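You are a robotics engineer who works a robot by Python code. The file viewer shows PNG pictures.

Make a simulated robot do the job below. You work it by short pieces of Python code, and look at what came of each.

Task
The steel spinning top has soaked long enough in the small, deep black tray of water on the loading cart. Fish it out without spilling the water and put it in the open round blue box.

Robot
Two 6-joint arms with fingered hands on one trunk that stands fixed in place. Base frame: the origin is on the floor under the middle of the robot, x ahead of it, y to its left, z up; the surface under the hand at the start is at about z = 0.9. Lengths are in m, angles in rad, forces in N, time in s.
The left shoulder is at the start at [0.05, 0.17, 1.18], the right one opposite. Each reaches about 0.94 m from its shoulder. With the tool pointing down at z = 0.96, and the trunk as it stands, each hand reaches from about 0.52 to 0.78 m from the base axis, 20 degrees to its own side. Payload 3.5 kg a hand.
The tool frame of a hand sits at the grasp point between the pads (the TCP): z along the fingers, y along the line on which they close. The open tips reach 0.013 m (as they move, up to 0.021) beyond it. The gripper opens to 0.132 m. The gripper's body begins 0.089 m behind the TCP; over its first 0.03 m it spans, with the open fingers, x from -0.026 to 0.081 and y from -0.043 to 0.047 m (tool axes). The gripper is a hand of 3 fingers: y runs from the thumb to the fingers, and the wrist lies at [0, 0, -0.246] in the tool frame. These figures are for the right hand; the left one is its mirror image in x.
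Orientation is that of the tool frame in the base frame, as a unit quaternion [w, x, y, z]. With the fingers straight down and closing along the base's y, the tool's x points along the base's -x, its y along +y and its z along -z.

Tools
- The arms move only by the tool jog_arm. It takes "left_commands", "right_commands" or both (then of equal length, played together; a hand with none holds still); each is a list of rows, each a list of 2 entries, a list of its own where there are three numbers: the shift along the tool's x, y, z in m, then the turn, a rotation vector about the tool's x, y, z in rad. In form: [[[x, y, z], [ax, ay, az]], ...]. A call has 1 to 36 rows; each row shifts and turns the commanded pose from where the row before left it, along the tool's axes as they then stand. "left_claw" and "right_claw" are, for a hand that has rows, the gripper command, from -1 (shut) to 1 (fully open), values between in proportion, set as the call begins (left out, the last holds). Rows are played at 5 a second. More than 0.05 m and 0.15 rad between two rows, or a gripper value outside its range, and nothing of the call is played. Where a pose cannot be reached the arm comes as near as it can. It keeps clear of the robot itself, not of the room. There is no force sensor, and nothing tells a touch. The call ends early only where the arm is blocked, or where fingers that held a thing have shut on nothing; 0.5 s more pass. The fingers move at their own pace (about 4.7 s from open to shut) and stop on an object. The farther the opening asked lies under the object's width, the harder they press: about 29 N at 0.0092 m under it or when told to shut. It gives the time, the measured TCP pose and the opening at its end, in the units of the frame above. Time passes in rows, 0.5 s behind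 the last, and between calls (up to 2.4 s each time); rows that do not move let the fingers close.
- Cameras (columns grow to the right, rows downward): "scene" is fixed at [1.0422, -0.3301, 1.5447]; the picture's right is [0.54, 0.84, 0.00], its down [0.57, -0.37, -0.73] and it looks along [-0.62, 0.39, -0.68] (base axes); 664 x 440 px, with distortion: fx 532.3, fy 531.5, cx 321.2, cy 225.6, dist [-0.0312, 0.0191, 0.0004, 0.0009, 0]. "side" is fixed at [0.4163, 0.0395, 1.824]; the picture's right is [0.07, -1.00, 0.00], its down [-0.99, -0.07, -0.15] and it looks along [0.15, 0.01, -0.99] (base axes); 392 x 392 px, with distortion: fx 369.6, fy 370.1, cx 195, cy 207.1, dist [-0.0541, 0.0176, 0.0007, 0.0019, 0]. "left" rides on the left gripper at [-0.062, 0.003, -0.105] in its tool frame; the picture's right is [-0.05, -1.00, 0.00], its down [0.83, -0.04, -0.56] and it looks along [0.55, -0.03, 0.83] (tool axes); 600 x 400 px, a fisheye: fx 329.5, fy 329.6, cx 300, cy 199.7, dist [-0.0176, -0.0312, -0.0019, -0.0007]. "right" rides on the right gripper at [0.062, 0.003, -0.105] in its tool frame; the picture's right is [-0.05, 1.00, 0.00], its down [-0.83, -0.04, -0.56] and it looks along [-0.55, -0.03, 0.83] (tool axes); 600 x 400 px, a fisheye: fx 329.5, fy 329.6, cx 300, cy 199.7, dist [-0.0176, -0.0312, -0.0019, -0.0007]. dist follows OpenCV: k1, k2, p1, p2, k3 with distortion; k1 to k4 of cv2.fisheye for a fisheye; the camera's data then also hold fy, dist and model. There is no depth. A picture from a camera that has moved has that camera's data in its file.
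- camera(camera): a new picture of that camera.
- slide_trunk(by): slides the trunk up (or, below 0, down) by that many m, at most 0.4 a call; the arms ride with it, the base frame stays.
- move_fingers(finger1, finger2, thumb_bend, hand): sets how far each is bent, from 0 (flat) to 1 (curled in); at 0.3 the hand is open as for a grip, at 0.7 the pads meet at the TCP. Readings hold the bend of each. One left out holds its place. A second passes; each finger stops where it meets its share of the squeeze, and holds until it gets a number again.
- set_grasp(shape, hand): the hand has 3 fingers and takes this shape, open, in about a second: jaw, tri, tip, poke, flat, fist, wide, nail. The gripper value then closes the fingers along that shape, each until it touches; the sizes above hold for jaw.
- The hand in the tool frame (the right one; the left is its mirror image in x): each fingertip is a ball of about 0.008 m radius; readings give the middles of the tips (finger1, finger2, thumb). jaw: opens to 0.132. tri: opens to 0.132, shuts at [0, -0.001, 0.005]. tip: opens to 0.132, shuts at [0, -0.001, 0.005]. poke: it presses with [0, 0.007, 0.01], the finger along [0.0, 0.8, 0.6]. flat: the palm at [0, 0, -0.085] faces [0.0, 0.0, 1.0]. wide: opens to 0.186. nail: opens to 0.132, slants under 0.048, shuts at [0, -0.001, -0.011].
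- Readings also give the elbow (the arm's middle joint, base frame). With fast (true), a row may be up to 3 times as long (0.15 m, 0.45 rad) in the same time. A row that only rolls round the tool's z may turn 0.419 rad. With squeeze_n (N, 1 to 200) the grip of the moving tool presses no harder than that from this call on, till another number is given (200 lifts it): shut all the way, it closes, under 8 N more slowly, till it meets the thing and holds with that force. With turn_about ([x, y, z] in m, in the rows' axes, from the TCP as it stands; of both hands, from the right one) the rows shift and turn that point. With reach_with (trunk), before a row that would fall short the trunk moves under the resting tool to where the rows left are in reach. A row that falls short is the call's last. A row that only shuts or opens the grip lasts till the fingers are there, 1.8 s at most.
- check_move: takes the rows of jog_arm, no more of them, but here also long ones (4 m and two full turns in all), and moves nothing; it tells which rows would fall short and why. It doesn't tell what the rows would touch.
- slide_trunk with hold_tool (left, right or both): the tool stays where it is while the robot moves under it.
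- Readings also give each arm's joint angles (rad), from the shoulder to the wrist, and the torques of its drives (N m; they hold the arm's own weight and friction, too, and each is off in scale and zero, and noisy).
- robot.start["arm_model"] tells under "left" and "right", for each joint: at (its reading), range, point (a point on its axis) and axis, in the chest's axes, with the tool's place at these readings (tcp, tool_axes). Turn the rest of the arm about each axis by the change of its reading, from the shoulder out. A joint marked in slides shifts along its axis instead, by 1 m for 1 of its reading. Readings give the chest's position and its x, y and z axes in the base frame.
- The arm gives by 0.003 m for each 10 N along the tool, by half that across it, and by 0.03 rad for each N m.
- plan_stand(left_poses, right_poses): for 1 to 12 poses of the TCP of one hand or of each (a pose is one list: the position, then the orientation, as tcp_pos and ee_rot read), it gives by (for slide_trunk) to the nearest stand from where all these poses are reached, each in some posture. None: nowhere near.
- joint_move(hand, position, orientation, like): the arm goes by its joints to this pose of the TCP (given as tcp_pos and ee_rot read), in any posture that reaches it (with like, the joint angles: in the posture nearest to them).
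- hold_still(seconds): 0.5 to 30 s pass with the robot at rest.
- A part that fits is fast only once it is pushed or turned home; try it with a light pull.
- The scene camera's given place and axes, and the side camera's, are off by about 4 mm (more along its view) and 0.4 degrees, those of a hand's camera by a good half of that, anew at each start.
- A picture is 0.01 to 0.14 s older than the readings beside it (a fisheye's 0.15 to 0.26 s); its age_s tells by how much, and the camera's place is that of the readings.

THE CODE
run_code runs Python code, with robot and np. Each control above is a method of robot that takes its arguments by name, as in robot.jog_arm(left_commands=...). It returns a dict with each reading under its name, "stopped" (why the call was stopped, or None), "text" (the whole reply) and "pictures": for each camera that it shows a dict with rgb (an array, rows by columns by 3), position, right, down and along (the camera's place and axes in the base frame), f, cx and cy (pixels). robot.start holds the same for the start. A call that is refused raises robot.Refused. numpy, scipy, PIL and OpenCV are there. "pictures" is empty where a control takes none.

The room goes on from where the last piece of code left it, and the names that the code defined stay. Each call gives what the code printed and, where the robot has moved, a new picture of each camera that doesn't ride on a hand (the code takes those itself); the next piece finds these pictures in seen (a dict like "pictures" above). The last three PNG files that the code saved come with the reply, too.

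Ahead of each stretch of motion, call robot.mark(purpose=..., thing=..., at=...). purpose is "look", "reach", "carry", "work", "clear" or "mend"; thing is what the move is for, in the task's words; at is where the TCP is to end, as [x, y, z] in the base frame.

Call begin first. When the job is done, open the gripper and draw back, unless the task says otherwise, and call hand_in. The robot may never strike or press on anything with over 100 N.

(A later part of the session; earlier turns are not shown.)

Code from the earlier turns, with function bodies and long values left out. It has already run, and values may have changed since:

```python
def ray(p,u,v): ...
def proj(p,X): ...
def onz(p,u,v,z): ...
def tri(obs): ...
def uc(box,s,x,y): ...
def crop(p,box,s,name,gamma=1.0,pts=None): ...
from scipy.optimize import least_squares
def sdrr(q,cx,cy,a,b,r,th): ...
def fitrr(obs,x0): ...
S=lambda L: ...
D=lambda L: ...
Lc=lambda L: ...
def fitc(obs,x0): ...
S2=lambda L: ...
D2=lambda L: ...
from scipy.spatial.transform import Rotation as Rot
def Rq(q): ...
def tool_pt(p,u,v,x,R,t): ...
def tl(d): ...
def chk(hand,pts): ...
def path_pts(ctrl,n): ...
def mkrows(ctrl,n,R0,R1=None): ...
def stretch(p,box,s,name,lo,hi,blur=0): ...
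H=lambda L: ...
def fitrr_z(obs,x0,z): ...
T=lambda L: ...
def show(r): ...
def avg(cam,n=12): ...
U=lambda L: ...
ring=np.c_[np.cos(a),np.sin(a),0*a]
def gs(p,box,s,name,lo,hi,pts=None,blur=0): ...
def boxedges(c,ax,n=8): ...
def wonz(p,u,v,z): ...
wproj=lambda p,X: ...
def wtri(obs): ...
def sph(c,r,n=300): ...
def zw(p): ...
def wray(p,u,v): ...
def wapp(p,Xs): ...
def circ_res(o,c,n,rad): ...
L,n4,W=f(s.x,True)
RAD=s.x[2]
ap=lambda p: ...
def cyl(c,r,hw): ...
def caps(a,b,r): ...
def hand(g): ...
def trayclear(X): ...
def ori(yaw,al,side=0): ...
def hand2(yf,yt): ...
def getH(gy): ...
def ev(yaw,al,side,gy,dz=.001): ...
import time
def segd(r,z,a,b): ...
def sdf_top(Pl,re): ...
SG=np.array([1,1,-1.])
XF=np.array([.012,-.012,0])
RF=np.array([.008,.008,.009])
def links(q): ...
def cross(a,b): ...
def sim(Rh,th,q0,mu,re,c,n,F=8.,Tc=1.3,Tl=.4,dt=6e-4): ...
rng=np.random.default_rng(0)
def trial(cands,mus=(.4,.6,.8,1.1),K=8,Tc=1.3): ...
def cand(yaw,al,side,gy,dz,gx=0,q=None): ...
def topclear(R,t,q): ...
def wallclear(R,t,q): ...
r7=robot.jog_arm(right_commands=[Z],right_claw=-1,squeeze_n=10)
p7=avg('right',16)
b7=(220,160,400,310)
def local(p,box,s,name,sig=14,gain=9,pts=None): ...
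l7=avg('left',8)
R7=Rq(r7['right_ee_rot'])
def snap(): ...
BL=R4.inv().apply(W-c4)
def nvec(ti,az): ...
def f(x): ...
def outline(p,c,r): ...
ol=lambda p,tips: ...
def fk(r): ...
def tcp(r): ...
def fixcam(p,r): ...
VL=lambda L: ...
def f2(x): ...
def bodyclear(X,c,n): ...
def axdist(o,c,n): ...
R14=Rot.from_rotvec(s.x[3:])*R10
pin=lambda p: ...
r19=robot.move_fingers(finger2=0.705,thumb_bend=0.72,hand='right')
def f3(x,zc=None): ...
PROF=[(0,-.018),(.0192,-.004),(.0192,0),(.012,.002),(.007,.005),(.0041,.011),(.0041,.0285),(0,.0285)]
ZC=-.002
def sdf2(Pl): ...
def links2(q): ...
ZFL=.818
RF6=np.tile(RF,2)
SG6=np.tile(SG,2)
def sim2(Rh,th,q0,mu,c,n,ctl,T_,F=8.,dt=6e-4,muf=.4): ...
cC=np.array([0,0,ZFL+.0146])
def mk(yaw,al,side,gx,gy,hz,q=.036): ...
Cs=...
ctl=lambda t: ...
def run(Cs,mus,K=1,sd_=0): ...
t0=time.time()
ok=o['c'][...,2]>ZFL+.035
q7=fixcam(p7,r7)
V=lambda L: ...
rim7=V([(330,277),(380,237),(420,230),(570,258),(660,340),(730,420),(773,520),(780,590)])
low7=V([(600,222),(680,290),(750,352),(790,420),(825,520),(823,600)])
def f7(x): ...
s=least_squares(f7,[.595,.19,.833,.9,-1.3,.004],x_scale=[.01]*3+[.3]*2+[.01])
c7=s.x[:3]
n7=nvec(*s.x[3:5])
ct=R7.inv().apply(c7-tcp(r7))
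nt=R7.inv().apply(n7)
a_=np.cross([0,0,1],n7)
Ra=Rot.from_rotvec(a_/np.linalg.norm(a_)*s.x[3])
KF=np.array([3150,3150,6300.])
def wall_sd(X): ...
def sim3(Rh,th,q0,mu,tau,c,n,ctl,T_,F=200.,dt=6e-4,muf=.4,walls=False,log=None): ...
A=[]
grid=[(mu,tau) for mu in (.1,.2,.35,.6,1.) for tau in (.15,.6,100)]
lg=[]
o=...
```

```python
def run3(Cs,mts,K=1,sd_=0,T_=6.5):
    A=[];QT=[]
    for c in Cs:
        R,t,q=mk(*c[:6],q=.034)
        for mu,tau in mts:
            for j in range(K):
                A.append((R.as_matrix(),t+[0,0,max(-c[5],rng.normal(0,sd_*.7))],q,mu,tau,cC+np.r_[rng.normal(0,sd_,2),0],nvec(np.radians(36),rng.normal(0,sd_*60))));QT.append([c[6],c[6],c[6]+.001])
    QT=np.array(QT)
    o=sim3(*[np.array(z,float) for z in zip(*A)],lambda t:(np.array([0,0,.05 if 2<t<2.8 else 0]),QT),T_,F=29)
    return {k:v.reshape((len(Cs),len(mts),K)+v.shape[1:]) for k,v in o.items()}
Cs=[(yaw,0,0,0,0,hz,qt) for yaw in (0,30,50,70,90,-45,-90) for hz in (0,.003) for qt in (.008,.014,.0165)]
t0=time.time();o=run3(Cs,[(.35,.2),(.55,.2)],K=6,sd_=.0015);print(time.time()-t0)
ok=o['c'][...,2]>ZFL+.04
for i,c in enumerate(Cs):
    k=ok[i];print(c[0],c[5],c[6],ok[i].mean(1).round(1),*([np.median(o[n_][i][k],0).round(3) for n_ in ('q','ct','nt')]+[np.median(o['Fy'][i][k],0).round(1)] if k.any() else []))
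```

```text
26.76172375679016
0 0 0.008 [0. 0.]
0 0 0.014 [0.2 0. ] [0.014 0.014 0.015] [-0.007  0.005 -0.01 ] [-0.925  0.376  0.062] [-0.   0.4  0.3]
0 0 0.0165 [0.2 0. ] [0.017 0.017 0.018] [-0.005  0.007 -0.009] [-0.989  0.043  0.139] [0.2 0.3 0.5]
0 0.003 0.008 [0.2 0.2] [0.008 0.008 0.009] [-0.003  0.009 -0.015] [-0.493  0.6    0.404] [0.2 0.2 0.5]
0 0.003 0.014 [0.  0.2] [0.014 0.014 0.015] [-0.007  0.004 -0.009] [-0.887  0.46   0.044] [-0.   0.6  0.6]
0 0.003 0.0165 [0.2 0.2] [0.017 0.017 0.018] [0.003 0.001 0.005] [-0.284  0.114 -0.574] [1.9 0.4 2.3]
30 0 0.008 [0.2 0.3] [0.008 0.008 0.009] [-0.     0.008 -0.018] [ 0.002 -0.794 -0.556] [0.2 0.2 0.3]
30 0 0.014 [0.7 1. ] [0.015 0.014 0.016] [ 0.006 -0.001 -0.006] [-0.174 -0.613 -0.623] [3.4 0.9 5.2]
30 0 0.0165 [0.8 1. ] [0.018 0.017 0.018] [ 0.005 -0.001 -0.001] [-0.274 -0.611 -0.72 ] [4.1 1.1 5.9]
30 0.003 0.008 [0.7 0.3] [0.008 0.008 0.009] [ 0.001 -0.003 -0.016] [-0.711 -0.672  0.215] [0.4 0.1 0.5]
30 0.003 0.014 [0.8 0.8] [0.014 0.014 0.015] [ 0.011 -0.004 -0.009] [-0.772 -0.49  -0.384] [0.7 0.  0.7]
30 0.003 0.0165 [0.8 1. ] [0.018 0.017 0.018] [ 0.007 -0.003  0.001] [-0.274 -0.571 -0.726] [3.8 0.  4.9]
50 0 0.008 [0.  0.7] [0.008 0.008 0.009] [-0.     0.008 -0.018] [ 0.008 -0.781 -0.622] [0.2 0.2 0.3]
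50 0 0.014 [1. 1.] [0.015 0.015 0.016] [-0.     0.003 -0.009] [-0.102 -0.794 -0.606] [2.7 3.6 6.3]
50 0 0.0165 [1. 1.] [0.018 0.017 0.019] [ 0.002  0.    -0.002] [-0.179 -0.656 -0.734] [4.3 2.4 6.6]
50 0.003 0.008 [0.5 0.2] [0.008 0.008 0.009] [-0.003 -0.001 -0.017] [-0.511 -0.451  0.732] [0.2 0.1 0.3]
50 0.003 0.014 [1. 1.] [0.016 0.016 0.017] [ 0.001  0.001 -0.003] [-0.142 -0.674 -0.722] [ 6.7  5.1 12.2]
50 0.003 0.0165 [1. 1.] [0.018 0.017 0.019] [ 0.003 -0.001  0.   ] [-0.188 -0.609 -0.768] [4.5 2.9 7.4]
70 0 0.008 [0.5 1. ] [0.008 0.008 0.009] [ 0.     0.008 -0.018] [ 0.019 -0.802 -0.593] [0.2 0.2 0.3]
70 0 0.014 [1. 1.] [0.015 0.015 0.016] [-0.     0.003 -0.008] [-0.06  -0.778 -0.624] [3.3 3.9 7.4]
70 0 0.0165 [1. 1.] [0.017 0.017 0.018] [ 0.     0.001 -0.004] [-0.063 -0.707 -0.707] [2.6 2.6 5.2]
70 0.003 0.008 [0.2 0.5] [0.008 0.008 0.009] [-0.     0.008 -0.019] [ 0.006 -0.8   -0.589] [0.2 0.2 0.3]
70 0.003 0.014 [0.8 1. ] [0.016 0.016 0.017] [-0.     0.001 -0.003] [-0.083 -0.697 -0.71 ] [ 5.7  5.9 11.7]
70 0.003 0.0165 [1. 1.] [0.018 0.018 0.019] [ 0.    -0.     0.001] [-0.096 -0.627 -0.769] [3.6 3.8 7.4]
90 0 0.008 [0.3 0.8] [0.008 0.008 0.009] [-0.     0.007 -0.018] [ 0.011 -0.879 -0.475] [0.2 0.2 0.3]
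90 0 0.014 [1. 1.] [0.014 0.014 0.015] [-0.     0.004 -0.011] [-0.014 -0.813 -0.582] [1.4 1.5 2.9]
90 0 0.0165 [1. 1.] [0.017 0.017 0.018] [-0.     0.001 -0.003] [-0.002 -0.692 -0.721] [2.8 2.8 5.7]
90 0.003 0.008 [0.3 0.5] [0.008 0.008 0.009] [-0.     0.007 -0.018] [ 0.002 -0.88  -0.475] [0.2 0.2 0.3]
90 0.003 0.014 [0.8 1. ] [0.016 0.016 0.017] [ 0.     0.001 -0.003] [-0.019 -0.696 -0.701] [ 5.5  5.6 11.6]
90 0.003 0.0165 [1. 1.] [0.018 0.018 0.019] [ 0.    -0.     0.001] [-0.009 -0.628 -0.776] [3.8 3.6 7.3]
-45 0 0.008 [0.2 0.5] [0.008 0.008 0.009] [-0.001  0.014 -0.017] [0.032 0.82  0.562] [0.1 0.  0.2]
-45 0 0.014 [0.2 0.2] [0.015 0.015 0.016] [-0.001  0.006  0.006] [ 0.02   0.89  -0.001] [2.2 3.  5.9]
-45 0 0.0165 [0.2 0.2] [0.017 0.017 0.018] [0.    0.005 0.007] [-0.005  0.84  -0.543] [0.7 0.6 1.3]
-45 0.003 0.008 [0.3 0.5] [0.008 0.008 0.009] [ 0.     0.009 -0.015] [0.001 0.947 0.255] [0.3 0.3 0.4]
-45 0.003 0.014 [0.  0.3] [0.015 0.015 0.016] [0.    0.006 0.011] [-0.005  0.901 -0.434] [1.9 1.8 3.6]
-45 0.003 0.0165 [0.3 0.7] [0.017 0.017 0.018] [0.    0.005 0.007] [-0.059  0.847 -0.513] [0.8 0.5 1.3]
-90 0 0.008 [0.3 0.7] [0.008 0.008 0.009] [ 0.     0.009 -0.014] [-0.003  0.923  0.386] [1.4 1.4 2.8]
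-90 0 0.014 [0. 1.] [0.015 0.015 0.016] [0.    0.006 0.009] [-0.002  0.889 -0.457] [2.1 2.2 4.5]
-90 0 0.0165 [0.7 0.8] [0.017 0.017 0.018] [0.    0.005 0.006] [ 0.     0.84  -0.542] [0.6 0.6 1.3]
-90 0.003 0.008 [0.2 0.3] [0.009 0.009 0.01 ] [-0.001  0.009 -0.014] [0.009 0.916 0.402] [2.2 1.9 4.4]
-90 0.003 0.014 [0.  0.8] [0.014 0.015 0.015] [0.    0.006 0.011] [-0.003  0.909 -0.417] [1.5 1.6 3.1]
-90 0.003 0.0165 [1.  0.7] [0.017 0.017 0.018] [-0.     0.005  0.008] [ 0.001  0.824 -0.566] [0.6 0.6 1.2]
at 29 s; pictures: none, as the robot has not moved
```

```python
t19=tcp(r19);Rh19=Rq(r19['right_ee_rot'])
def start19(K):
    out=[]
    while len(out)<K:
        c=np.array([.5945,.1997,ZFL+.0148])+np.r_[rng.normal(0,.0015,2),0];n=nvec(np.radians(35),np.radians(-45+rng.normal(0,2)));t=t19+[0,0,rng.normal(0,.001)]
        q=np.array([.035,.009,.0055]);tip,_=links2(q[None]);a_=np.cross([0,0,1],n);M=Rot.from_rotvec(a_/np.linalg.norm(a_)*np.radians(35)).as_matrix()
        d,_=sdf2((Rh19.apply(tip[0,:3])+t-c-n*ZC)@M);g=d-RF
        if g.min()>-.0004 and g[1:].max()<.001: out.append((t,q,c,n))
    return out
S0=start19(12)
opts=[(q1,dx,dy,dz) for q1 in (.035,.026,.02) for dx,dy,dz in [(-.02,-.015,0),(-.025,-.025,0),(-.012,-.025,0),(-.02,-.02,.003),(-.01,-.01,.04)]]
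A=[];Q1=[];DV=[]
for op in opts:
    for j,(t,q,c,n) in enumerate(S0): A.append((Rh19.as_matrix(),t,q,(.35,.55)[j%2],.2,c,n));Q1.append([op[0],.008,.0055]);DV.append(op[1:])
Q1=np.array(Q1);DV=np.array(DV)
o=sim3(*[np.array(z,float) for z in zip(*A)],lambda t:(DV/1.5*(1.2<t<2.7),Q1),4.,F=10,muf=np.tile([.3,.3,.7,.7],len(A)//4))
for i,op in enumerate(opts):
    sl=slice(12*i,12*i+12);n=o['n'][sl]
    print(op,'c',o['c'][sl].mean(0).round(3),o['c'][sl].std(0).round(3),'tilt',np.degrees(np.arccos(n[:,2])).round()[:8],'az',np.degrees(np.arctan2(n[:,1],n[:,0])).round()[:8])
```

```text
Traceback (most recent call last):
  File "code50", line 11, in <module>
    S0=start19(12)
  File "code50", line 8, in start19
    d,_=sdf2((Rh19.apply(tip[0,:3])+t-c-n*ZC)@M);g=d-RF
        ~~~~^^^^^^^^^^^^^^^^^^^^^^^^^^^^^^^^^^^^
  File "code46", line 5, in sdf2
    D=np.array([segd(r,z,a,b) for a,b in zip(PROF[:-1],PROF[1:])]);k=D[:,0].argmin(0)
                ~~~~^^^^^^^^^
  File "code21", line 4, in segd
    ex,ez=b[0]-a[0],b[1]-a[1];t=np.clip(((r-a[0])*ex+(z-a[1])*ez)/(ex*ex+ez*ez),0,1)
                                ~~~~~~~^^^^^^^^^^^^^^^^^^^^^^^^^^^^^^^^^^^^^^^^^^^^^
<run_path>.BrokenOff: this piece has run for an hour
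at 29 s; pictures: none, as the robot has not moved
```

```python
L_=[]
for _ in range(1500):
    c=np.array([.5935,.2,ZFL+.0148])+np.r_[rng.normal(0,.002,2),0];n=nvec(np.radians(35),np.radians(-45+rng.normal(0,2)));t=t19+[0,0,rng.normal(0,.001)]
    q=np.array([.035,.009,.0055]);tip,_=links2(q[None]);a_=np.cross([0,0,1],n);M=Rot.from_rotvec(a_/np.linalg.norm(a_)*np.radians(35)).as_matrix()
    d,_=sdf2((Rh19.apply(tip[0,:3])+t-c-n*ZC)@M);g=d-RF;L_.append((np.abs(g[1:]).max(),g,(t,q,c,n)))
L_.sort(key=lambda x:x[0]);S0=[x[2] for x in L_[:12]]
for x in L_[:12]: print(x[1].round(4),x[2][2].round(4),(x[2][0]-t19).round(4))
```

```text
[-0.0014  0.0001 -0.0001] [0.59   0.201  0.8328] [ 0.      0.     -0.0009]
[-0.0011 -0.0001 -0.0002] [0.5904 0.2003 0.8328] [ 0.      0.     -0.0016]
[-0.0019 -0.      0.0003] [0.5905 0.2017 0.8328] [ 0.     0.    -0.001]
[-0.0013 -0.0003 -0.0001] [0.5907 0.201  0.8328] [ 0.      0.     -0.0009]
[-0.0013 -0.0004 -0.0004] [0.5906 0.2019 0.8328] [0.     0.     0.0006]
[-0.0019 -0.0001  0.0004] [0.5901 0.2017 0.8328] [ 0.      0.     -0.0007]
[-0.0018 -0.0002  0.0004] [0.5902 0.2013 0.8328] [ 0.      0.     -0.0011]
[-0.0012 -0.0004 -0.0002] [0.5907 0.2007 0.8328] [ 0.      0.     -0.0012]
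[-0.0013 -0.0005 -0.0001] [0.5908 0.2011 0.8328] [ 0.      0.     -0.0008]
[-0.0021  0.0003  0.0005] [0.5902 0.2014 0.8328] [ 0.      0.     -0.0016]
[-0.002   0.0002  0.0005] [0.5896 0.2018 0.8328] [ 0.      0.     -0.0004]
[-0.0009 -0.0005 -0.0004] [0.5908 0.2006 0.8328] [ 0.      0.     -0.0008]
at 29 s; pictures: none, as the robot has not moved
```

```python
opts=[(q1,dx,dy,dz) for q1 in (.037,.03,.024) for dx,dy,dz in [(-.025,-.008,0),(-.02,-.015,0),(-.025,-.025,0),(-.012,-.025,0),(-.02,-.02,.003),(-.01,-.01,.04)]]
A=[];Q1=[];DV=[]
for op in opts:
    for j,(t,q,c,n) in enumerate(S0): A.append((Rh19.as_matrix(),t,[.037,.009,.0055],(.35,.55)[j%2],.2,c,n));Q1.append([op[0],.008,.0055]);DV.append(op[1:])
Q1=np.array(Q1);DV=np.array(DV)
o=sim3(*[np.array(z,float) for z in zip(*A)],lambda t:(DV/1.5*(1.2<t<2.7),Q1),4.,F=10,muf=np.tile([.3,.3,.7,.7],len(A)//4))
for i,op in enumerate(opts):
    sl=slice(12*i,12*i+12);n=o['n'][sl]
    print(op,'c',o['c'][sl].mean(0).round(3),o['c'][sl].std(0).round(3),'tilt',np.degrees(np.arccos(n[:,2])).round()[:8],'az',np.degrees(np.arctan2(n[:,1],n[:,0])).round()[:8])
```

```text
(0.037, -0.025, -0.008, 0) c [0.575 0.202 0.832] [0.    0.001 0.   ] tilt [36. 36. 36. 36. 36. 36. 36. 36.] az [-134. -126. -139. -145. -137. -134. -134. -131.]
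(0.037, -0.02, -0.015, 0) c [0.578 0.193 0.833] [0.    0.003 0.001] tilt [36. 36. 36. 44. 36. 36. 42. 44.] az [-121. -108. -147. -110. -123. -120. -111. -109.]
(0.037, -0.025, -0.025, 0) c [0.576 0.187 0.833] [0.002 0.005 0.001] tilt [36. 36. 34. 56. 36. 36. 56. 55.] az [-137. -110. -161. -117. -137. -136. -119. -117.]
(0.037, -0.012, -0.025, 0) c [0.585 0.181 0.832] [0.    0.001 0.   ] tilt [36. 36. 36. 38. 36. 36. 36. 37.] az [ -99.  -97. -102.  -98. -104.  -98.  -99.  -97.]
(0.037, -0.02, -0.02, 0.003) c [0.578 0.195 0.832] [0.001 0.001 0.   ] tilt [36. 36. 36. 36. 36. 36. 36. 36.] az [-118. -118. -152. -144. -118. -118. -153. -142.]
(0.037, -0.01, -0.01, 0.04) c [0.591 0.201 0.832] [0.    0.001 0.   ] tilt [36. 36. 36. 36. 36. 36. 36. 36.] az [-43. -43. -45. -45. -45. -44. -43. -44.]
(0.03, -0.025, -0.008, 0) c [0.573 0.195 0.832] [0.002 0.002 0.   ] tilt [33. 32. 35. 34. 36. 31. 35. 33.] az [-121. -101. -133. -121. -134. -115. -127. -121.]
(0.03, -0.02, -0.015, 0) c [0.577 0.187 0.832] [0.001 0.002 0.   ] tilt [29. 31. 33. 31. 36. 29. 31. 31.] az [-102.  -97. -113. -107. -132. -105. -106. -104.]
(0.03, -0.025, -0.025, 0) c [0.573 0.178 0.832] [0.002 0.005 0.   ] tilt [29. 31. 34. 32. 36. 29. 33. 32.] az [-105.  -98. -119. -110. -150. -109. -113. -108.]
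(0.03, -0.012, -0.025, 0) c [0.584 0.176 0.832] [0.001 0.002 0.   ] tilt [29. 31. 30. 30. 36. 29. 30. 31.] az [ -91.  -89. -100. -100. -132.  -92.  -97.  -98.]
(0.03, -0.02, -0.02, 0.003) c [0.578 0.187 0.833] [0.002 0.003 0.   ] tilt [36. 31. 36. 36. 36. 36. 36. 36.] az [-126. -120. -128. -145. -137. -122. -128. -134.]
(0.03, -0.01, -0.01, 0.04) c [0.593 0.201 0.832] [0.001 0.009 0.   ] tilt [36. 36. 36. 36. 36. 36. 36. 36.] az [-36.  67. -46.  64. -42. -70. -42.  55.]
(0.024, -0.025, -0.008, 0) c [0.573 0.196 0.832] [0.002 0.002 0.   ] tilt [33. 32. 35. 34. 36. 32. 35. 34.] az [-124. -101. -133. -121. -136. -123. -128. -123.]
(0.024, -0.02, -0.015, 0) c [0.577 0.187 0.832] [0.001 0.002 0.   ] tilt [29. 31. 34. 30. 36. 28. 30. 31.] az [-103.  -97. -124. -113. -132. -109. -109. -105.]
(0.024, -0.025, -0.025, 0) c [0.573 0.179 0.832] [0.003 0.005 0.   ] tilt [29. 31. 35. 32. 36. 29. 34. 32.] az [-108.  -98. -125. -117. -149. -118. -124. -111.]
(0.024, -0.012, -0.025, 0) c [0.584 0.176 0.832] [0.001 0.003 0.   ] tilt [29. 31. 30. 30. 36. 29. 30. 31.] az [ -91.  -89. -101. -101. -127.  -92.  -98.  -98.]
(0.024, -0.02, -0.02, 0.003) c [0.58  0.187 0.832] [0.002 0.003 0.   ] tilt [36. 34. 36. 36. 36. 36. 36. 36.] az [-134. -122. -130. -124. -137. -125. -130. -124.]
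(0.024, -0.01, -0.01, 0.04) c [0.59  0.197 0.832] [0.007 0.008 0.   ] tilt [36. 36. 36. 36. 36. 36. 36. 36.] az [ -35. -135.  -46.   53.  -41. -123.  -42.   67.]
at 29 s; pictures: none, as the robot has not moved
```

```python
def sim4(Rh,th,q0,mu,tau,c,n,ctl,T_,F=200.,dt=6e-4,muf=.4):
    N=len(q0);m=.08;I=1.5e-5;k=3500.
    x=c+n*ZC;ax=np.cross([0,0,1],n);ang=np.arccos(n[:,2]);R=Rot.from_rotvec(ax/np.linalg.norm(ax,axis=1)[:,None]*ang[:,None])
    v=np.zeros((N,3));w=np.zeros((N,3));q=q0.copy();qc=q0.copy();ts=np.zeros((N,6));S_=np.zeros((N,10,3));Fy=np.zeros((N,3));th=th.copy()
    MU=np.c_[np.tile(mu[:,None],6),np.ones((N,4))*np.reshape(muf,(-1,1))];share=np.array([.5,.5,1])*F
    for it in range(int(T_/dt)):
        vh,wh,qt=ctl(it*dt);th+=vh*dt
        if wh.any(): Rh=Rot.from_rotvec(wh*dt).as_matrix()@Rh
        RhT=Rh.transpose(0,2,1)
        qc+=np.clip((qt-qc)*20,-.015,.015)*dt;qd=np.clip((Fy-np.minimum(KF*(q-qc),share))/60,-.03,.03);q+=qd*dt
        M=R.as_matrix();MT=M.transpose(0,2,1);tip,ax=links2(q)
        Pw=(tip+ts[...,None]*ax)@RhT+th[:,None];aw=ax@RhT
        d,g=sdf2((Pw-x[:,None])@M);g=g@MT
        ts=np.clip(ts-.02*(g*aw).sum(-1)/.024,0,1)
        nz=M[:,:,2];dn=nz*nz[:,2:3]-[0,0,1];dn/=np.linalg.norm(dn,axis=1)[:,None]+1e-9
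        fp=np.stack([dn*a+nz*(b-ZC) for a,b in (PROF[0],PROF[1],PROF[2],PROF[-2])],1)
        r=np.concatenate([Pw-g*d[...,None]-x[:,None],fp],1)
        nn=np.concatenate([-g,np.broadcast_to([0,0,1.],(N,4,3))],1)
        pen=np.concatenate([RF6-d,ZFL-x[:,2:3]-fp[:,:,2]],1)
        vr=v[:,None]+cross(w[:,None],r);vr[:,:6]-=(SG6*np.tile(qd,2))[...,None]*Rh[:,None,:,1]+vh[:,None]+cross(wh[:,None],r[:,:6]+(x-th)[:,None])
        vn=(vr*nn).sum(-1);fn=np.maximum(k*pen-3*vn,0)*(pen>0);vt=vr-vn[...,None]*nn
        S_-=k*vt*dt;S_*=1-dt/tau[:,None,None];S_-=(S_*nn).sum(-1)[...,None]*nn;ft=S_-2*vt
        sc_=np.minimum(1,MU*fn/(np.linalg.norm(ft,axis=-1)+1e-12))[...,None];ft*=sc_;S_*=sc_
        Fc=fn[...,None]*nn+ft;Fy=-(Fc[:,:6]*Rh[:,None,:,1]).sum(-1)*SG6;Fy=Fy[:,:3]+Fy[:,3:]
        v+=dt*(Fc.sum(1)/m+[0,0,-9]-3*v);w+=dt*(cross(r,Fc).sum(1)/I-10*w)
        x+=v*dt;R=Rot.from_rotvec(w*dt)*R
    nz=R.as_matrix()[:,:,2];c_=x-nz*ZC
    return dict(c=c_,n=nz,q=q.copy(),Fy=Fy,ct=np.einsum('nij,ni->nj',Rh,c_-th),nt=np.einsum('nij,ni->nj',Rh,nz))
opts=[(q1,d,o_) for q1 in (.037,.028) for d,o_ in [((-.021,-.021,0),(-5,0,-4)),((-.021,-.021,-.002),(2,0,-4)),((-.024,-.017,0),(-5,0,0)),((-.017,-.021,0),(-10,4,-4)),((-.021,-.025,0),(-10,0,-8))]]
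A=[];Q1=[];DV=[];WV=[]
for q1,d,o_ in opts:
    for j,(t,q,c,n) in enumerate(S0): A.append((Rh19.as_matrix(),t,[.037,.009,.0055],(.35,.55)[j%2],.2,c,n));Q1.append([q1,.008,.0055]);DV.append(d);WV.append((ori(*o_)*Rh19.inv()).as_rotvec())
Q1=np.array(Q1);DV=np.array(DV);WV=np.array(WV)
o=sim4(*[np.array(z,float) for z in zip(*A)],lambda t:(DV/1.5*(.8<t<2.3),WV/1.5*(.8<t<2.3),Q1 if t<2.8 else np.array([.033,.033,.034])),5.,F=10,muf=np.tile([.3,.3,.7,.7],len(A)//4))
for i,op in enumerate(opts):
    sl=slice(12*i,12*i+12);n=o['n'][sl]
    wc=np.min([wallclear(Rot.from_rotvec(WV[12*i]*u_)*Rh19,t19+np.array(op[1])*u_,[op[0],.009,.006]) for u_ in (.25,.5,.75,1)],0)
    print(op,(wc*1000).round(),'c',o['c'][sl].mean(0).round(3),o['c'][sl].std(0).round(3),'tilt',np.degrees(np.arccos(n[:,2])).round()[:8],'az',np.degrees(np.arctan2(n[:,1],n[:,0])).round()[:8])
```

```text
(0.037, (-0.021, -0.021, 0), (-5, 0, -4)) [ 3.  5. 21. 20. 23.] c [0.57  0.175 0.834] [0.008 0.005 0.002] tilt [36. 36. 39. 61. 36. 36. 38. 62.] az [ -90. -113.  -88.    6.   82. -105.  -87.    6.]
(0.037, (-0.021, -0.021, -0.002), (2, 0, -4)) [ 3.  5. 20. 19. 22.] c [0.566 0.176 0.834] [0.008 0.005 0.002] tilt [36. 36. 36. 68. 36. 36. 36. 68.] az [ -89. -114.  -88.   18.  -38. -112.  -84.   19.]
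(0.037, (-0.024, -0.017, 0), (-5, 0, 0)) [ 3.  5. 20. 20. 25.] c [0.574 0.185 0.831] [0.009 0.008 0.001] tilt [36. 36. 30. 30. 36. 36. 31. 30.] az [-54. -96. -37. -33.  32. -37. -30. -29.]
(0.037, (-0.017, -0.021, 0), (-10, 4, -4)) [ 3.  5. 19. 21. 26.] c [0.576 0.176 0.833] [0.006 0.003 0.001] tilt [36. 36. 38. 53. 36. 36. 37. 53.] az [ -85. -105.  -89.  -10.  -57.  -89.  -90.  -10.]
(0.037, (-0.021, -0.025, 0), (-10, 0, -8)) [ 2.  5. 21. 20. 21.] c [0.567 0.173 0.834] [0.01  0.004 0.002] tilt [36. 36. 36. 66. 36. 36. 36. 67.] az [ -95. -122. -135.    8.  -68. -110. -131.    8.]
(0.028, (-0.021, -0.021, 0), (-5, 0, -4)) [ 3. 10. 21. 20. 23.] c [0.574 0.18  0.832] [0.008 0.01  0.002] tilt [36. 36. 26. 29. 36. 36. 36. 60.] az [-40. -67. -82. -43. -18. -31. -91.   8.]
(0.028, (-0.021, -0.021, -0.002), (2, 0, -4)) [ 3. 10. 20. 19. 22.] c [0.566 0.18  0.833] [0.006 0.014 0.001] tilt [36. 36. 28. 43. 48. 36. 36. 48.] az [ -33. -111.  -95.  -31.  151.  -84.  -71.  -17.]
(0.028, (-0.024, -0.017, 0), (-5, 0, 0)) [ 3. 10. 20. 20. 25.] c [0.574 0.187 0.831] [0.007 0.01  0.001] tilt [36. 36. 18. 29. 36. 36. 29. 29.] az [ -29.  -38. -106.  -20.  -67.  -35.  -29.  -24.]
(0.028, (-0.017, -0.021, 0), (-10, 4, -4)) [ 3.  9. 19. 21. 26.] c [0.573 0.174 0.832] [0.002 0.001 0.   ] tilt [36. 36. 36. 36. 36. 36. 36. 36.] az [-23. -26. -71. -71. -36. -17. -73. -84.]
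(0.028, (-0.021, -0.025, 0), (-10, 0, -8)) [ 2. 10. 21. 20. 21.] c [0.57  0.17  0.833] [0.007 0.004 0.002] tilt [36. 36. 36. 65. 36. 36. 36. 36.] az [ -40.  -23. -108.    8.  -40.  -67.  -81. -108.]
at 29 s; pictures: none, as the robot has not moved
```

```python
opts=[(q1,d,o_) for q1 in (.037,.028) for d,o_ in [((-.021,-.021,.004),(-5,0,-4)),((-.021,-.021,.006),(-5,0,-4)),((-.019,-.021,.003),(-5,5,-4)),((-.019,-.021,.005),(-5,5,-4)),((-.019,-.021,.004),(-12,5,-4)),((-.018,-.025,.004),(-5,5,-8)),((-.019,-.021,.004),(2,5,-4))]]
A=[];Q1=[];DV=[];WV=[]
for q1,d,o_ in opts:
    for j,(t,q,c,n) in enumerate(S0): A.append((Rh19.as_matrix(),t,[.037,.009,.0055],(.35,.55)[j%2],.2,c,n));Q1.append([q1,.008,.0055]);DV.append(d);WV.append((ori(*o_)*Rh19.inv()).as_rotvec())
Q1=np.array(Q1);DV=np.array(DV);WV=np.array(WV)
o=sim4(*[np.array(z,float) for z in zip(*A)],lambda t:(DV/1.5*(.8<t<2.3),WV/1.5*(.8<t<2.3),Q1 if t<2.8 else np.array([.033,.033,.034])),5.,F=10,muf=np.tile([.3,.3,.7,.7],len(A)//4))
for i,op in enumerate(opts):
    sl=slice(12*i,12*i+12);n=o['n'][sl]
    wc=np.min([wallclear(Rot.from_rotvec(WV[12*i]*u_)*Rh19,t19+np.array(op[1])*u_,[op[0],.009,.006]) for u_ in (.25,.5,.75,1)],0)
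    print(op,(wc*1000).round(),'c',o['c'][sl].mean(0).round(3),o['c'][sl].std(0).round(3),'tilt',np.degrees(np.arccos(n[:,2])).round()[:8],'az',np.degrees(np.arctan2(n[:,1],n[:,0])).round()[:8])
```

```text
(0.037, (-0.021, -0.021, 0.004), (-5, 0, -4)) [ 3.  5. 22. 21. 27.] c [0.582 0.184 0.832] [0.004 0.008 0.   ] tilt [36. 36. 32. 34. 36. 36. 34. 35.] az [-17. -33.  -3.  -4. -96.   4.  -4.  -5.]
(0.037, (-0.021, -0.021, 0.006), (-5, 0, -4)) [ 3.  5. 22. 21. 28.] c [0.583 0.191 0.832] [0.004 0.007 0.001] tilt [34. 36. 21. 34. 36. 36.  7. 35.] az [ -96.  -20.  -88.   -8. -102.   -2.  -88.   -8.]
(0.037, (-0.019, -0.021, 0.003), (-5, 5, -4)) [ 3.  5. 19. 20. 28.] c [0.584 0.18  0.832] [0.007 0.005 0.   ] tilt [36. 36. 36. 34. 36. 36. 36. 37.] az [-48. -77.  -2.  -0.  -9. -22.  -6.   2.]
(0.037, (-0.019, -0.021, 0.005), (-5, 5, -4)) [ 4.  5. 20. 21. 28.] c [0.588 0.186 0.832] [0.003 0.006 0.   ] tilt [36. 36. 34. 35. 35. 36. 34. 36.] az [  -5.  -31.   -3.   -3. -104.    1.   -3.  -10.]
(0.037, (-0.019, -0.021, 0.004), (-12, 5, -4)) [ 4.  5. 20. 22. 28.] c [0.587 0.18  0.832] [0.005 0.003 0.   ] tilt [36. 36. 36. 36. 36. 36. 36. 36.] az [-49. -42. -12. -15. -17. -18. -16. -13.]
(0.037, (-0.018, -0.025, 0.004), (-5, 5, -8)) [ 3.  6. 20. 21. 28.] c [0.584 0.174 0.832] [0.006 0.005 0.   ] tilt [36. 36. 36. 37. 36. 36. 36. 43.] az [-39. -36.   2.   8.  -5. -74. -14.   9.]
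(0.037, (-0.019, -0.021, 0.004), (2, 5, -4)) [ 3.  5. 19. 20. 28.] c [0.585 0.186 0.832] [0.004 0.008 0.001] tilt [36. 36. 33. 34. 36. 36. 33. 34.] az [ -7. -27.   5.   6. -98.  24.   6.   6.]
(0.028, (-0.021, -0.021, 0.004), (-5, 0, -4)) [ 3. 10. 22. 21. 27.] c [0.581 0.18  0.832] [0.004 0.008 0.   ] tilt [36. 36. 35. 36. 36. 36. 35. 36.] az [-32. -29.  -3.  -9. -96. -18.  -5.  -9.]
(0.028, (-0.021, -0.021, 0.006), (-5, 0, -4)) [ 3. 10. 22. 21. 28.] c [0.578 0.188 0.833] [0.002 0.007 0.   ] tilt [36. 36. 29. 36. 36. 36. 36. 36.] az [  85.  -21.   86.   79. -105.   82.   81.   80.]
(0.028, (-0.019, -0.021, 0.003), (-5, 5, -4)) [ 3. 10. 19. 20. 28.] c [0.584 0.18  0.832] [0.006 0.007 0.   ] tilt [36. 36. 34. 35. 36. 36. 34. 35.] az [-38. -33.   6.   9.  76. -28.   5.   8.]
(0.028, (-0.019, -0.021, 0.005), (-5, 5, -4)) [ 4. 10. 20. 21. 28.] c [0.583 0.18  0.832] [0.004 0.008 0.   ] tilt [36. 36. 36. 36. 34. 36. 36. 36.] az [ -33.  -32.   -4.   -6. -104.   -3.   -7.   -6.]
(0.028, (-0.019, -0.021, 0.004), (-12, 5, -4)) [ 4.  9. 20. 22. 28.] c [0.584 0.178 0.833] [0.005 0.006 0.   ] tilt [36. 36. 36. 36.  8. 36. 36. 36.] az [-34. -27. -20. -10. 174. -42. -21. -14.]
(0.028, (-0.018, -0.025, 0.004), (-5, 5, -8)) [ 3. 10. 20. 21. 28.] c [0.582 0.175 0.832] [0.009 0.006 0.   ] tilt [36. 36. 34. 36. 36. 36. 34. 36.] az [ 26. -16.  13.  16.  79.  36.  13.  11.]
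(0.028, (-0.019, -0.021, 0.004), (2, 5, -4)) [ 3. 10. 19. 20. 28.] c [0.584 0.183 0.832] [0.004 0.008 0.   ] tilt [36. 36. 35. 36. 35. 36. 35. 36.] az [-30. -18.  12.   9. -97.  -7.  12.   9.]
at 29 s; pictures: none, as the robot has not moved
```

```python
opts=[(d1,o1,d2,o2) for d1,o1 in [((-.016,-.007,0),(2,11,11)),((-.021,-.006,0),(2,11,11)),((-.012,-.008,0),(2,11,11))] for d2,o2 in [((0,0,0),None),((-.003,-.013,.001),(2,10,-3)),((-.003,-.013,.002),(-8,7,-3)),((-.003,-.009,.001),(-5,10,2))]]
A=[];D1=[];D2_=[];W1=[];W2=[]
for d1,o1,d2,o2 in opts:
    for j,(t,q,c,n) in enumerate(S0): A.append((Rh19.as_matrix(),t,[.037,.009,.0055],(.35,.55)[j%2],.2,c,n));D1.append(d1);D2_.append(d2);W1.append((ori(*o1)*Rh19.inv()).as_rotvec());W2.append((ori(*(o2 or o1))*ori(*o1).inv()).as_rotvec())
D1,D2_,W1,W2=[np.array(z,float) for z in (D1,D2_,W1,W2)]
o=sim4(*[np.array(z,float) for z in zip(*A)],lambda t:(D1*(.3<t<1.3)+D2_*(1.3<=t<2.3),W1*(.3<t<1.3)+W2*(1.3<=t<2.3),np.array([.037,.008,.0055]) if t<2.8 else np.array([.033,.033,.034])),5.,F=10,muf=np.tile([.3,.3,.7,.7],len(A)//4))
for i,op in enumerate(opts):
    sl=slice(12*i,12*i+12);n=o['n'][sl]
    wc=[(wallclear(ori(*op[1]),t19+op[0],[.035,.009,.006])*1000).round()[:3],(wallclear(ori(*(op[3] or op[1])),t19+op[0]+op[2],[.033,.033,.034])*1000).round()[:3]]
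    print(op[0],op[2:],*wc,'c',o['c'][sl].mean(0).round(3),o['c'][sl].std(0).round(3),'tilt',np.degrees(np.arccos(n[:,2])).round().max(),'az',np.degrees(np.arctan2(n[:,1],n[:,0])).round()[:10].astype(int))
```

```text
(-0.016, -0.007, 0) ((0, 0, 0), None) [ 3. 10. 14.] [-3. 12. 14.] c [0.591 0.205 0.832] [0.001 0.002 0.   ] tilt 36.0 az [-20 -14  -5  -6 -45 -14 -13  -5 -20  -6]
(-0.016, -0.007, 0) ((-0.003, -0.013, 0.001), (2, 10, -3)) [ 3. 10. 14.] [-4. 15. 19.] c [0.586 0.184 0.831] [0.005 0.015 0.001] tilt 36.0 az [  51  -39  179  -33 -114   15   -2  -31   76   64]
(-0.016, -0.007, 0) ((-0.003, -0.013, 0.002), (-8, 7, -3)) [ 3. 10. 14.] [-3. 12. 24.] c [0.59  0.182 0.831] [0.003 0.011 0.001] tilt 36.0 az [   8   20   -7  -28 -116   20   -5  -22   28   50]
(-0.016, -0.007, 0) ((-0.003, -0.009, 0.001), (-5, 10, 2)) [ 3. 10. 14.] [-4. 13. 19.] c [0.591 0.194 0.832] [0.003 0.005 0.   ] tilt 36.0 az [  -4   11   -5  -28 -112  -16   -4  -26    0   14]
(-0.021, -0.006, 0) ((0, 0, 0), None) [ 4.  9. 14.] [-2. 11. 14.] c [0.582 0.209 0.834] [0.005 0.002 0.001] tilt 36.0 az [-104   -6 -105 -110  -12 -102 -116 -119 -102   -5]
(-0.021, -0.006, 0) ((-0.003, -0.013, 0.001), (2, 10, -3)) [ 4.  9. 14.] [-3. 14. 19.] c [0.576 0.204 0.832] [0.003 0.016 0.001] tilt 50.0 az [-106   74 -135 -134 -105 -107 -138 -140 -110   49]
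(-0.021, -0.006, 0) ((-0.003, -0.013, 0.002), (-8, 7, -3)) [ 4.  9. 14.] [-2. 11. 24.] c [0.58  0.201 0.832] [0.001 0.013 0.001] tilt 36.0 az [-109   53 -132 -137 -119 -110 -136 -164 -109   61]
(-0.021, -0.006, 0) ((-0.003, -0.009, 0.001), (-5, 10, 2)) [ 4.  9. 14.] [-3. 12. 19.] c [0.58  0.205 0.831] [0.003 0.005 0.001] tilt 36.0 az [-115  -16 -133 -151 -113 -109 -139 -166 -115  -21]
(-0.012, -0.008, 0) ((0, 0, 0), None) [ 2. 11. 14.] [-4. 13. 14.] c [0.592 0.199 0.832] [0.001 0.001 0.   ] tilt 36.0 az [-33 -34 -26 -29 -47 -30 -38 -36 -32 -29]
(-0.012, -0.008, 0) ((-0.003, -0.013, 0.001), (2, 10, -3)) [ 2. 11. 14.] [-5. 16. 19.] c [0.588 0.179 0.832] [0.007 0.01  0.001] tilt 39.0 az [-31 -74   6   3  20  57 -12  11  10 -74]
(-0.012, -0.008, 0) ((-0.003, -0.013, 0.002), (-8, 7, -3)) [ 2. 11. 14.] [-4. 13. 24.] c [0.591 0.179 0.832] [0.006 0.007 0.   ] tilt 37.0 az [ 14 -74  -6  -5  -6  36  -5   0   5 -45]
(-0.012, -0.008, 0) ((-0.003, -0.009, 0.001), (-5, 10, 2)) [ 2. 11. 14.] [-5. 14. 19.] c [0.593 0.19  0.832] [0.004 0.004 0.   ] tilt 36.0 az [ -3 -41  -9  -7  -2  12 -13  -6  -6  -3]
at 29 s; pictures: none, as the robot has not moved
```

```python
opts=[((-.016,-.007,0),(2,11,11),(-.003,-.013,.001),(2,10,-4)),((-.021,-.006,0),(2,11,11),(-.001,-.014,.001),(2,10,-4)),((-.021,-.006,0),(2,11,11),(-.001,-.014,0),(-8,10,-4)),((-.018,-.010,0),(2,11,7),(-.003,-.014,.001),(2,10,-8)),((-.011,-.0105,0),(2,11,3.5),(-.011,-.0105,0),(2,10,-4.5)),((-.011,-.0105,.001),(2,11,3.5),(-.011,-.0105,.001),(2,10,-4.5)),((-.013,-.0105,.001),(2,8,3.5),(-.013,-.0105,.001),(2,5,-4.5)),((-.011,-.0105,.001),(-2,8,3.5),(-.011,-.0105,.001),(-6,5,-4.5))]
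A=[];D1=[];D2_=[];W1=[];W2=[]
for d1,o1,d2,o2 in opts:
    for j,(t,q,c,n) in enumerate(S0): A.append((Rh19.as_matrix(),t,[.037,.009,.0055],(.35,.55)[j%2],.2,c,n));D1.append(d1);D2_.append(d2);W1.append((ori(*o1)*Rh19.inv()).as_rotvec());W2.append((ori(*(o2 or o1))*ori(*o1).inv()).as_rotvec())
D1,D2_,W1,W2=[np.array(z,float) for z in (D1,D2_,W1,W2)]
o=sim4(*[np.array(z,float) for z in zip(*A)],lambda t:(D1*(.3<t<1.3)+D2_*(1.3<=t<2.3)+np.array([0,0,.035])*(2.3<=t<2.8),W1*(.3<t<1.3)+W2*(1.3<=t<2.3),np.array([.037,.008,.0055]) if t<3.3 else np.array([.033,.033,.034])),5.,F=10,muf=np.tile([.3,.3,.7,.7],len(A)//4))
for i,op in enumerate(opts):
    sl=slice(12*i,12*i+12);n=o['n'][sl]
    wc=[(wallclear(ori(*op[1]),t19+op[0],[.035,.009,.006])*1000).round()[:3],(wallclear(ori(*(op[3] or op[1])),t19+op[0]+op[2],[.035,.009,.006])*1000).round()[:3]]
    print(op[0],op[2:],*wc,'c',o['c'][sl].mean(0).round(3),o['c'][sl].std(0).round(3),'tilt',np.degrees(np.arccos(n[:,2])).round().max(),'az',np.degrees(np.arctan2(n[:,1],n[:,0])).round().astype(int))
```

```text
(-0.016, -0.007, 0) ((-0.003, -0.013, 0.001), (2, 10, -4)) [ 3. 10. 14.] [ 4. 13. 19.] c [0.577 0.186 0.832] [0.003 0.003 0.   ] tilt 36.0 az [-147 -138 -164 -148 -137 -148 -142 -148 -146 -147 -136 -148]
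(-0.021, -0.006, 0) ((-0.001, -0.014, 0.001), (2, 10, -4)) [ 4.  9. 14.] [ 4. 13. 19.] c [0.578 0.195 0.832] [0.003 0.005 0.   ] tilt 36.0 az [-146 -147 -128 -126 -127 -159 -136 -154 -142 -148 -124 -140]
(-0.021, -0.006, 0) ((-0.001, -0.014, 0), (-8, 10, -4)) [ 4.  9. 14.] [ 5. 10. 18.] c [0.583 0.188 0.832] [0.002 0.008 0.   ] tilt 36.0 az [-164  -33 -148 -149 -151 -156 -154 -148 -157  -49 -154 -154]
(-0.018, -0.01, 0) ((-0.003, -0.014, 0.001), (2, 10, -8)) [ 4. 12. 16.] [ 4. 14. 17.] c [0.576 0.174 0.832] [0.006 0.005 0.   ] tilt 36.0 az [ -29  -39 -148 -141 -147 -139 -137  -43  -36  -39 -140 -140]
(-0.011, -0.0105, 0) ((-0.011, -0.0105, 0), (2, 10, -4.5)) [ 6. 11. 17.] [ 3. 14. 18.] c [0.579 0.175 0.832] [0.002 0.004 0.   ] tilt 36.0 az [ -38  -18  -43  -37 -147  -18  -41  -37  -39  -18  -44  -36]
(-0.011, -0.0105, 0.001) ((-0.011, -0.0105, 0.001), (2, 10, -4.5)) [ 6. 11. 18.] [ 3. 14. 20.] c [0.571 0.179 0.832] [0.005 0.004 0.   ] tilt 36.0 az [-137  -21 -148 -143 -142 -140 -145 -133 -141  -41 -149 -143]
(-0.013, -0.0105, 0.001) ((-0.013, -0.0105, 0.001), (2, 5, -4.5)) [ 6. 11. 22.] [ 3. 14. 27.] c [0.569 0.182 0.832] [0.005 0.005 0.   ] tilt 36.0 az [-141  -30 -131 -146 -141 -140 -148 -144 -143  -37 -151 -146]
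(-0.011, -0.0105, 0.001) ((-0.011, -0.0105, 0.001), (-6, 5, -4.5)) [ 7. 10. 22.] [ 4. 12. 27.] c [0.576 0.178 0.832] [0.004 0.004 0.   ] tilt 36.0 az [ -50  -42 -152 -137 -155  -64  -59  -47  -54  -37 -154  -91]
at 29 s; pictures: none, as the robot has not moved
```

```python
td=t19+[-.024,-.0205,.002];Rd=ori(2,7,-4.5)
robot.mark(purpose="mend",thing="steel spinning top",at=td.tolist())
r20=robot.jog_arm(right_commands=mkrows([t19,td],9,Rh19,Rd));show(r20);print(tcp(r20))
p20,l20,s20=snap();q20=fixcam(p20,r20);l20['cx']-=.3;l20['cy']-=.6
Rh=Rq(r20['right_ee_rot']);tips=Rh.apply(r20['right_fingertips'])+tcp(r20)
local(q20,(200,100,440,300),4,'a.png',gain=12,pts=ol(q20,tips));stretch(l20,(410,35,510,125),9,'b.png',45,90);stretch(s20,(385,215,465,285),12,'c.png',50,110)
```

```text
{'stopped': None, 'time': 31.5, 'right_tcp_pos': [0.5733, 0.1691, 0.8444], 'right_ee_rot': [0.062, -0.016, 0.997, -0.037], 'right_finger_gap': 0.0289, 'right_bend': [0.53, 0.7, 0.71], 'right_fingertips': [[0.0125, 0.035, 0.0053], [-0.0126, 0.0078, 0.0056], [0.0004, -0.0059, 0.0031]], 'right_joint torques': [-0.69, 12.92, -0.23, -4.49, -0.2, -0.1, -0.02]}
[0.57258198 0.16972807 0.84598753]
at 32 s; pictures: scene, side, a.png, b.png, c.png
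```

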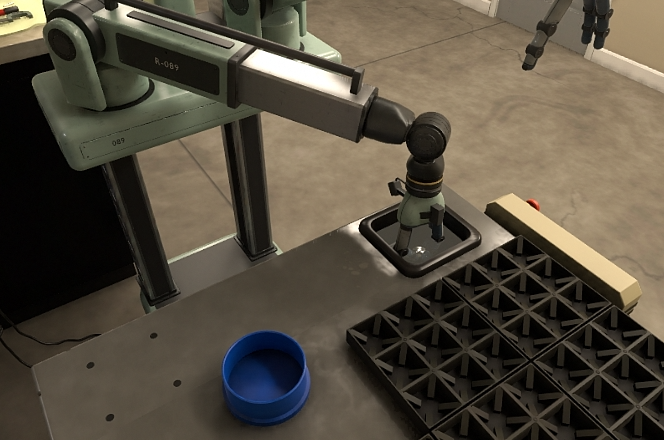

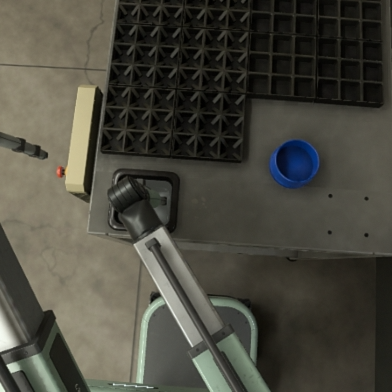

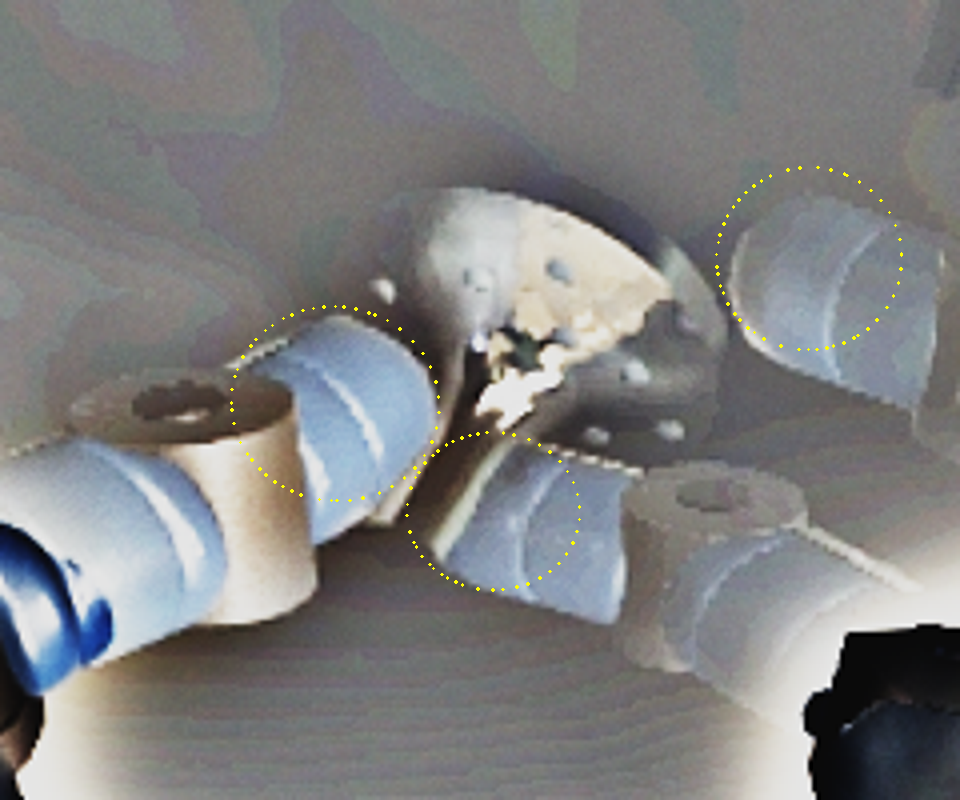

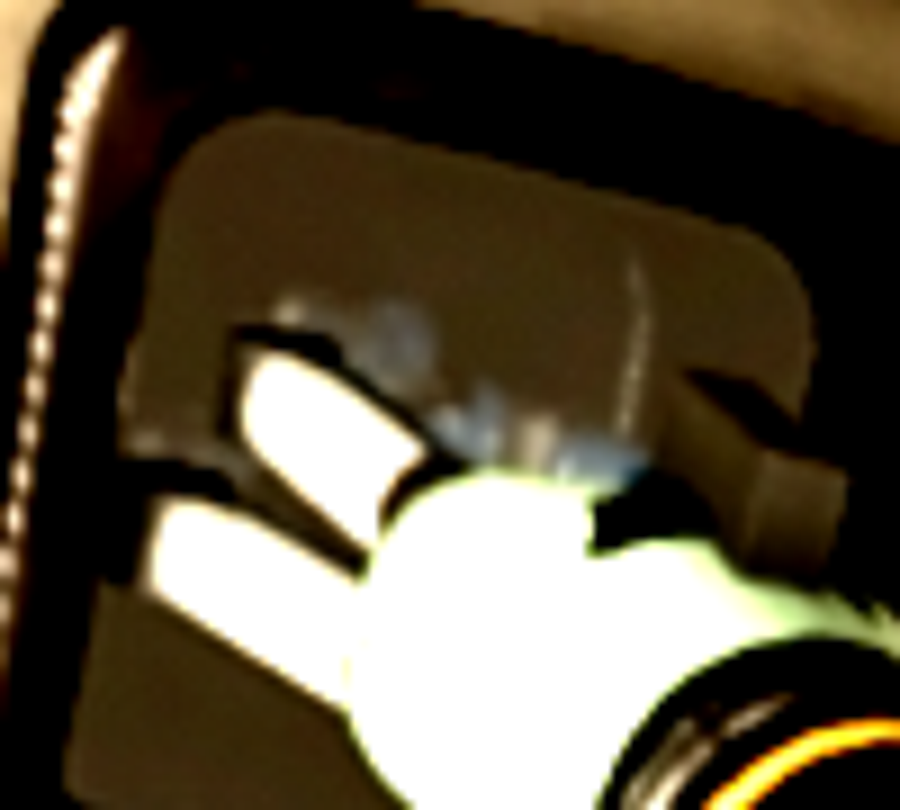

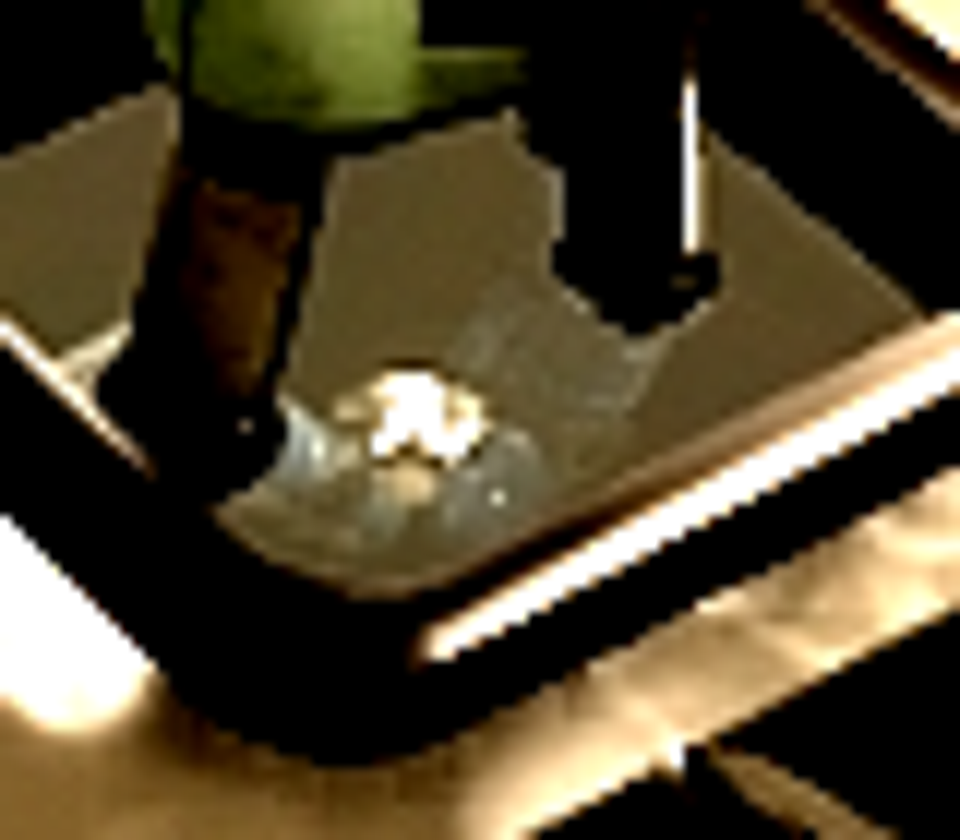

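```python
b20=(200,100,440,300);V=lambda L:[(q20,*uc(b20,4,*q)) for q in L]
s20=avg('scene',24);s20['late']=True;s20['cx']-=.5;s20['cy']+=1.7
mt={0:(558,270),1:(478,281),2:(383,290),10:(563,337),9:(635,372),7:(597,435),8:(670,430)}
rim20=V([(440,192),(480,190),(530,198),(580,220),(630,252),(668,290)])
def f3(x):
    c=x[:3];R=Rot.from_rotvec(x[3:])*R14;n=R.apply([0,0,1]);res=[circ_res(o,c,n,RAD)*1500 for o in rim20]
    pp=wproj(q20,c+R.apply(BL))
    for i in mt: res+=list((pp[i]-V([mt[i]])[0][1:])*.6)
    res+=[axdist(V([(403,540)])[0],c,n)*2000,axdist(V([(468,455)])[0],c,n)*2000]
    res+=list((wproj(s20,c+n*.0285)[0]-uc((385,215),12,410,483))*2)
    return res
s=least_squares(f3,np.r_[.57,.178,.832,0,0,0],x_scale=[.01]*3+[.3]*3);R20=Rot.from_rotvec(s.x[3:])*R14;c20=s.x[:3];n20=R20.apply([0,0,1])
ct=Rh.inv().apply(c20-tcp(r20));nt=Rh.inv().apply(n20)
print(c20.round(4),np.degrees([np.arccos(n20[2]),np.arctan2(n20[1],n20[0])]).round(1),np.round(s.fun,1),'tool',ct.round(4),nt.round(2),[(round(float((tp_-ct)@nt),4),round(float(np.linalg.norm(np.cross(tp_-ct,nt))),4)) for tp_ in r20['right_fingertips']])
ft=np.array(r20['right_fingertips']);ln=ft[1]-ft[2];ln/=np.linalg.norm(ln);uu=np.cross(nt,ln);uu/=np.linalg.norm(uu);print(np.linalg.solve(np.c_[nt,ln,uu],(ft[1]+ft[2])/2-ct))
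pt=[('red',c20+R20.apply(ring*RAD)),('lime',c20+R20.apply(ring[::3]*.004+[0,0,.0285])),('cyan',c20+R20.apply(BL))]
local(q20,b20,4,'a.png',gain=12,pts=ol(q20,tips)+ap(q20));gs(s20,(398,230,448,272),20,'b.png',58,100,ol(s20,tips)+ap(s20));stretch(s20,(398,230,448,272),20,'c.png',50,100)
```

```text
[0.5724 0.1797 0.8325] [ 29.7 -49.6] [-0.7 -0.1  0.4  0.  -0.2 -0.8  0.2 -0.5 -0.5  0.3  0.1  0.2  0.2  1.9
 -0.1 -0.3 -0.4  0.7  0.8 -0.4 -0.5  1.4  0.   0.5] tool [0.0015 0.011  0.0126] [-0.41 -0.45 -0.79] [(-0.0096, 0.0257), (0.0127, 0.0097), (0.0156, 0.0115)]
[ 0.01399987 -0.00103933 -0.00491934]
at 32 s; pictures: a.png, b.png, c.png
```

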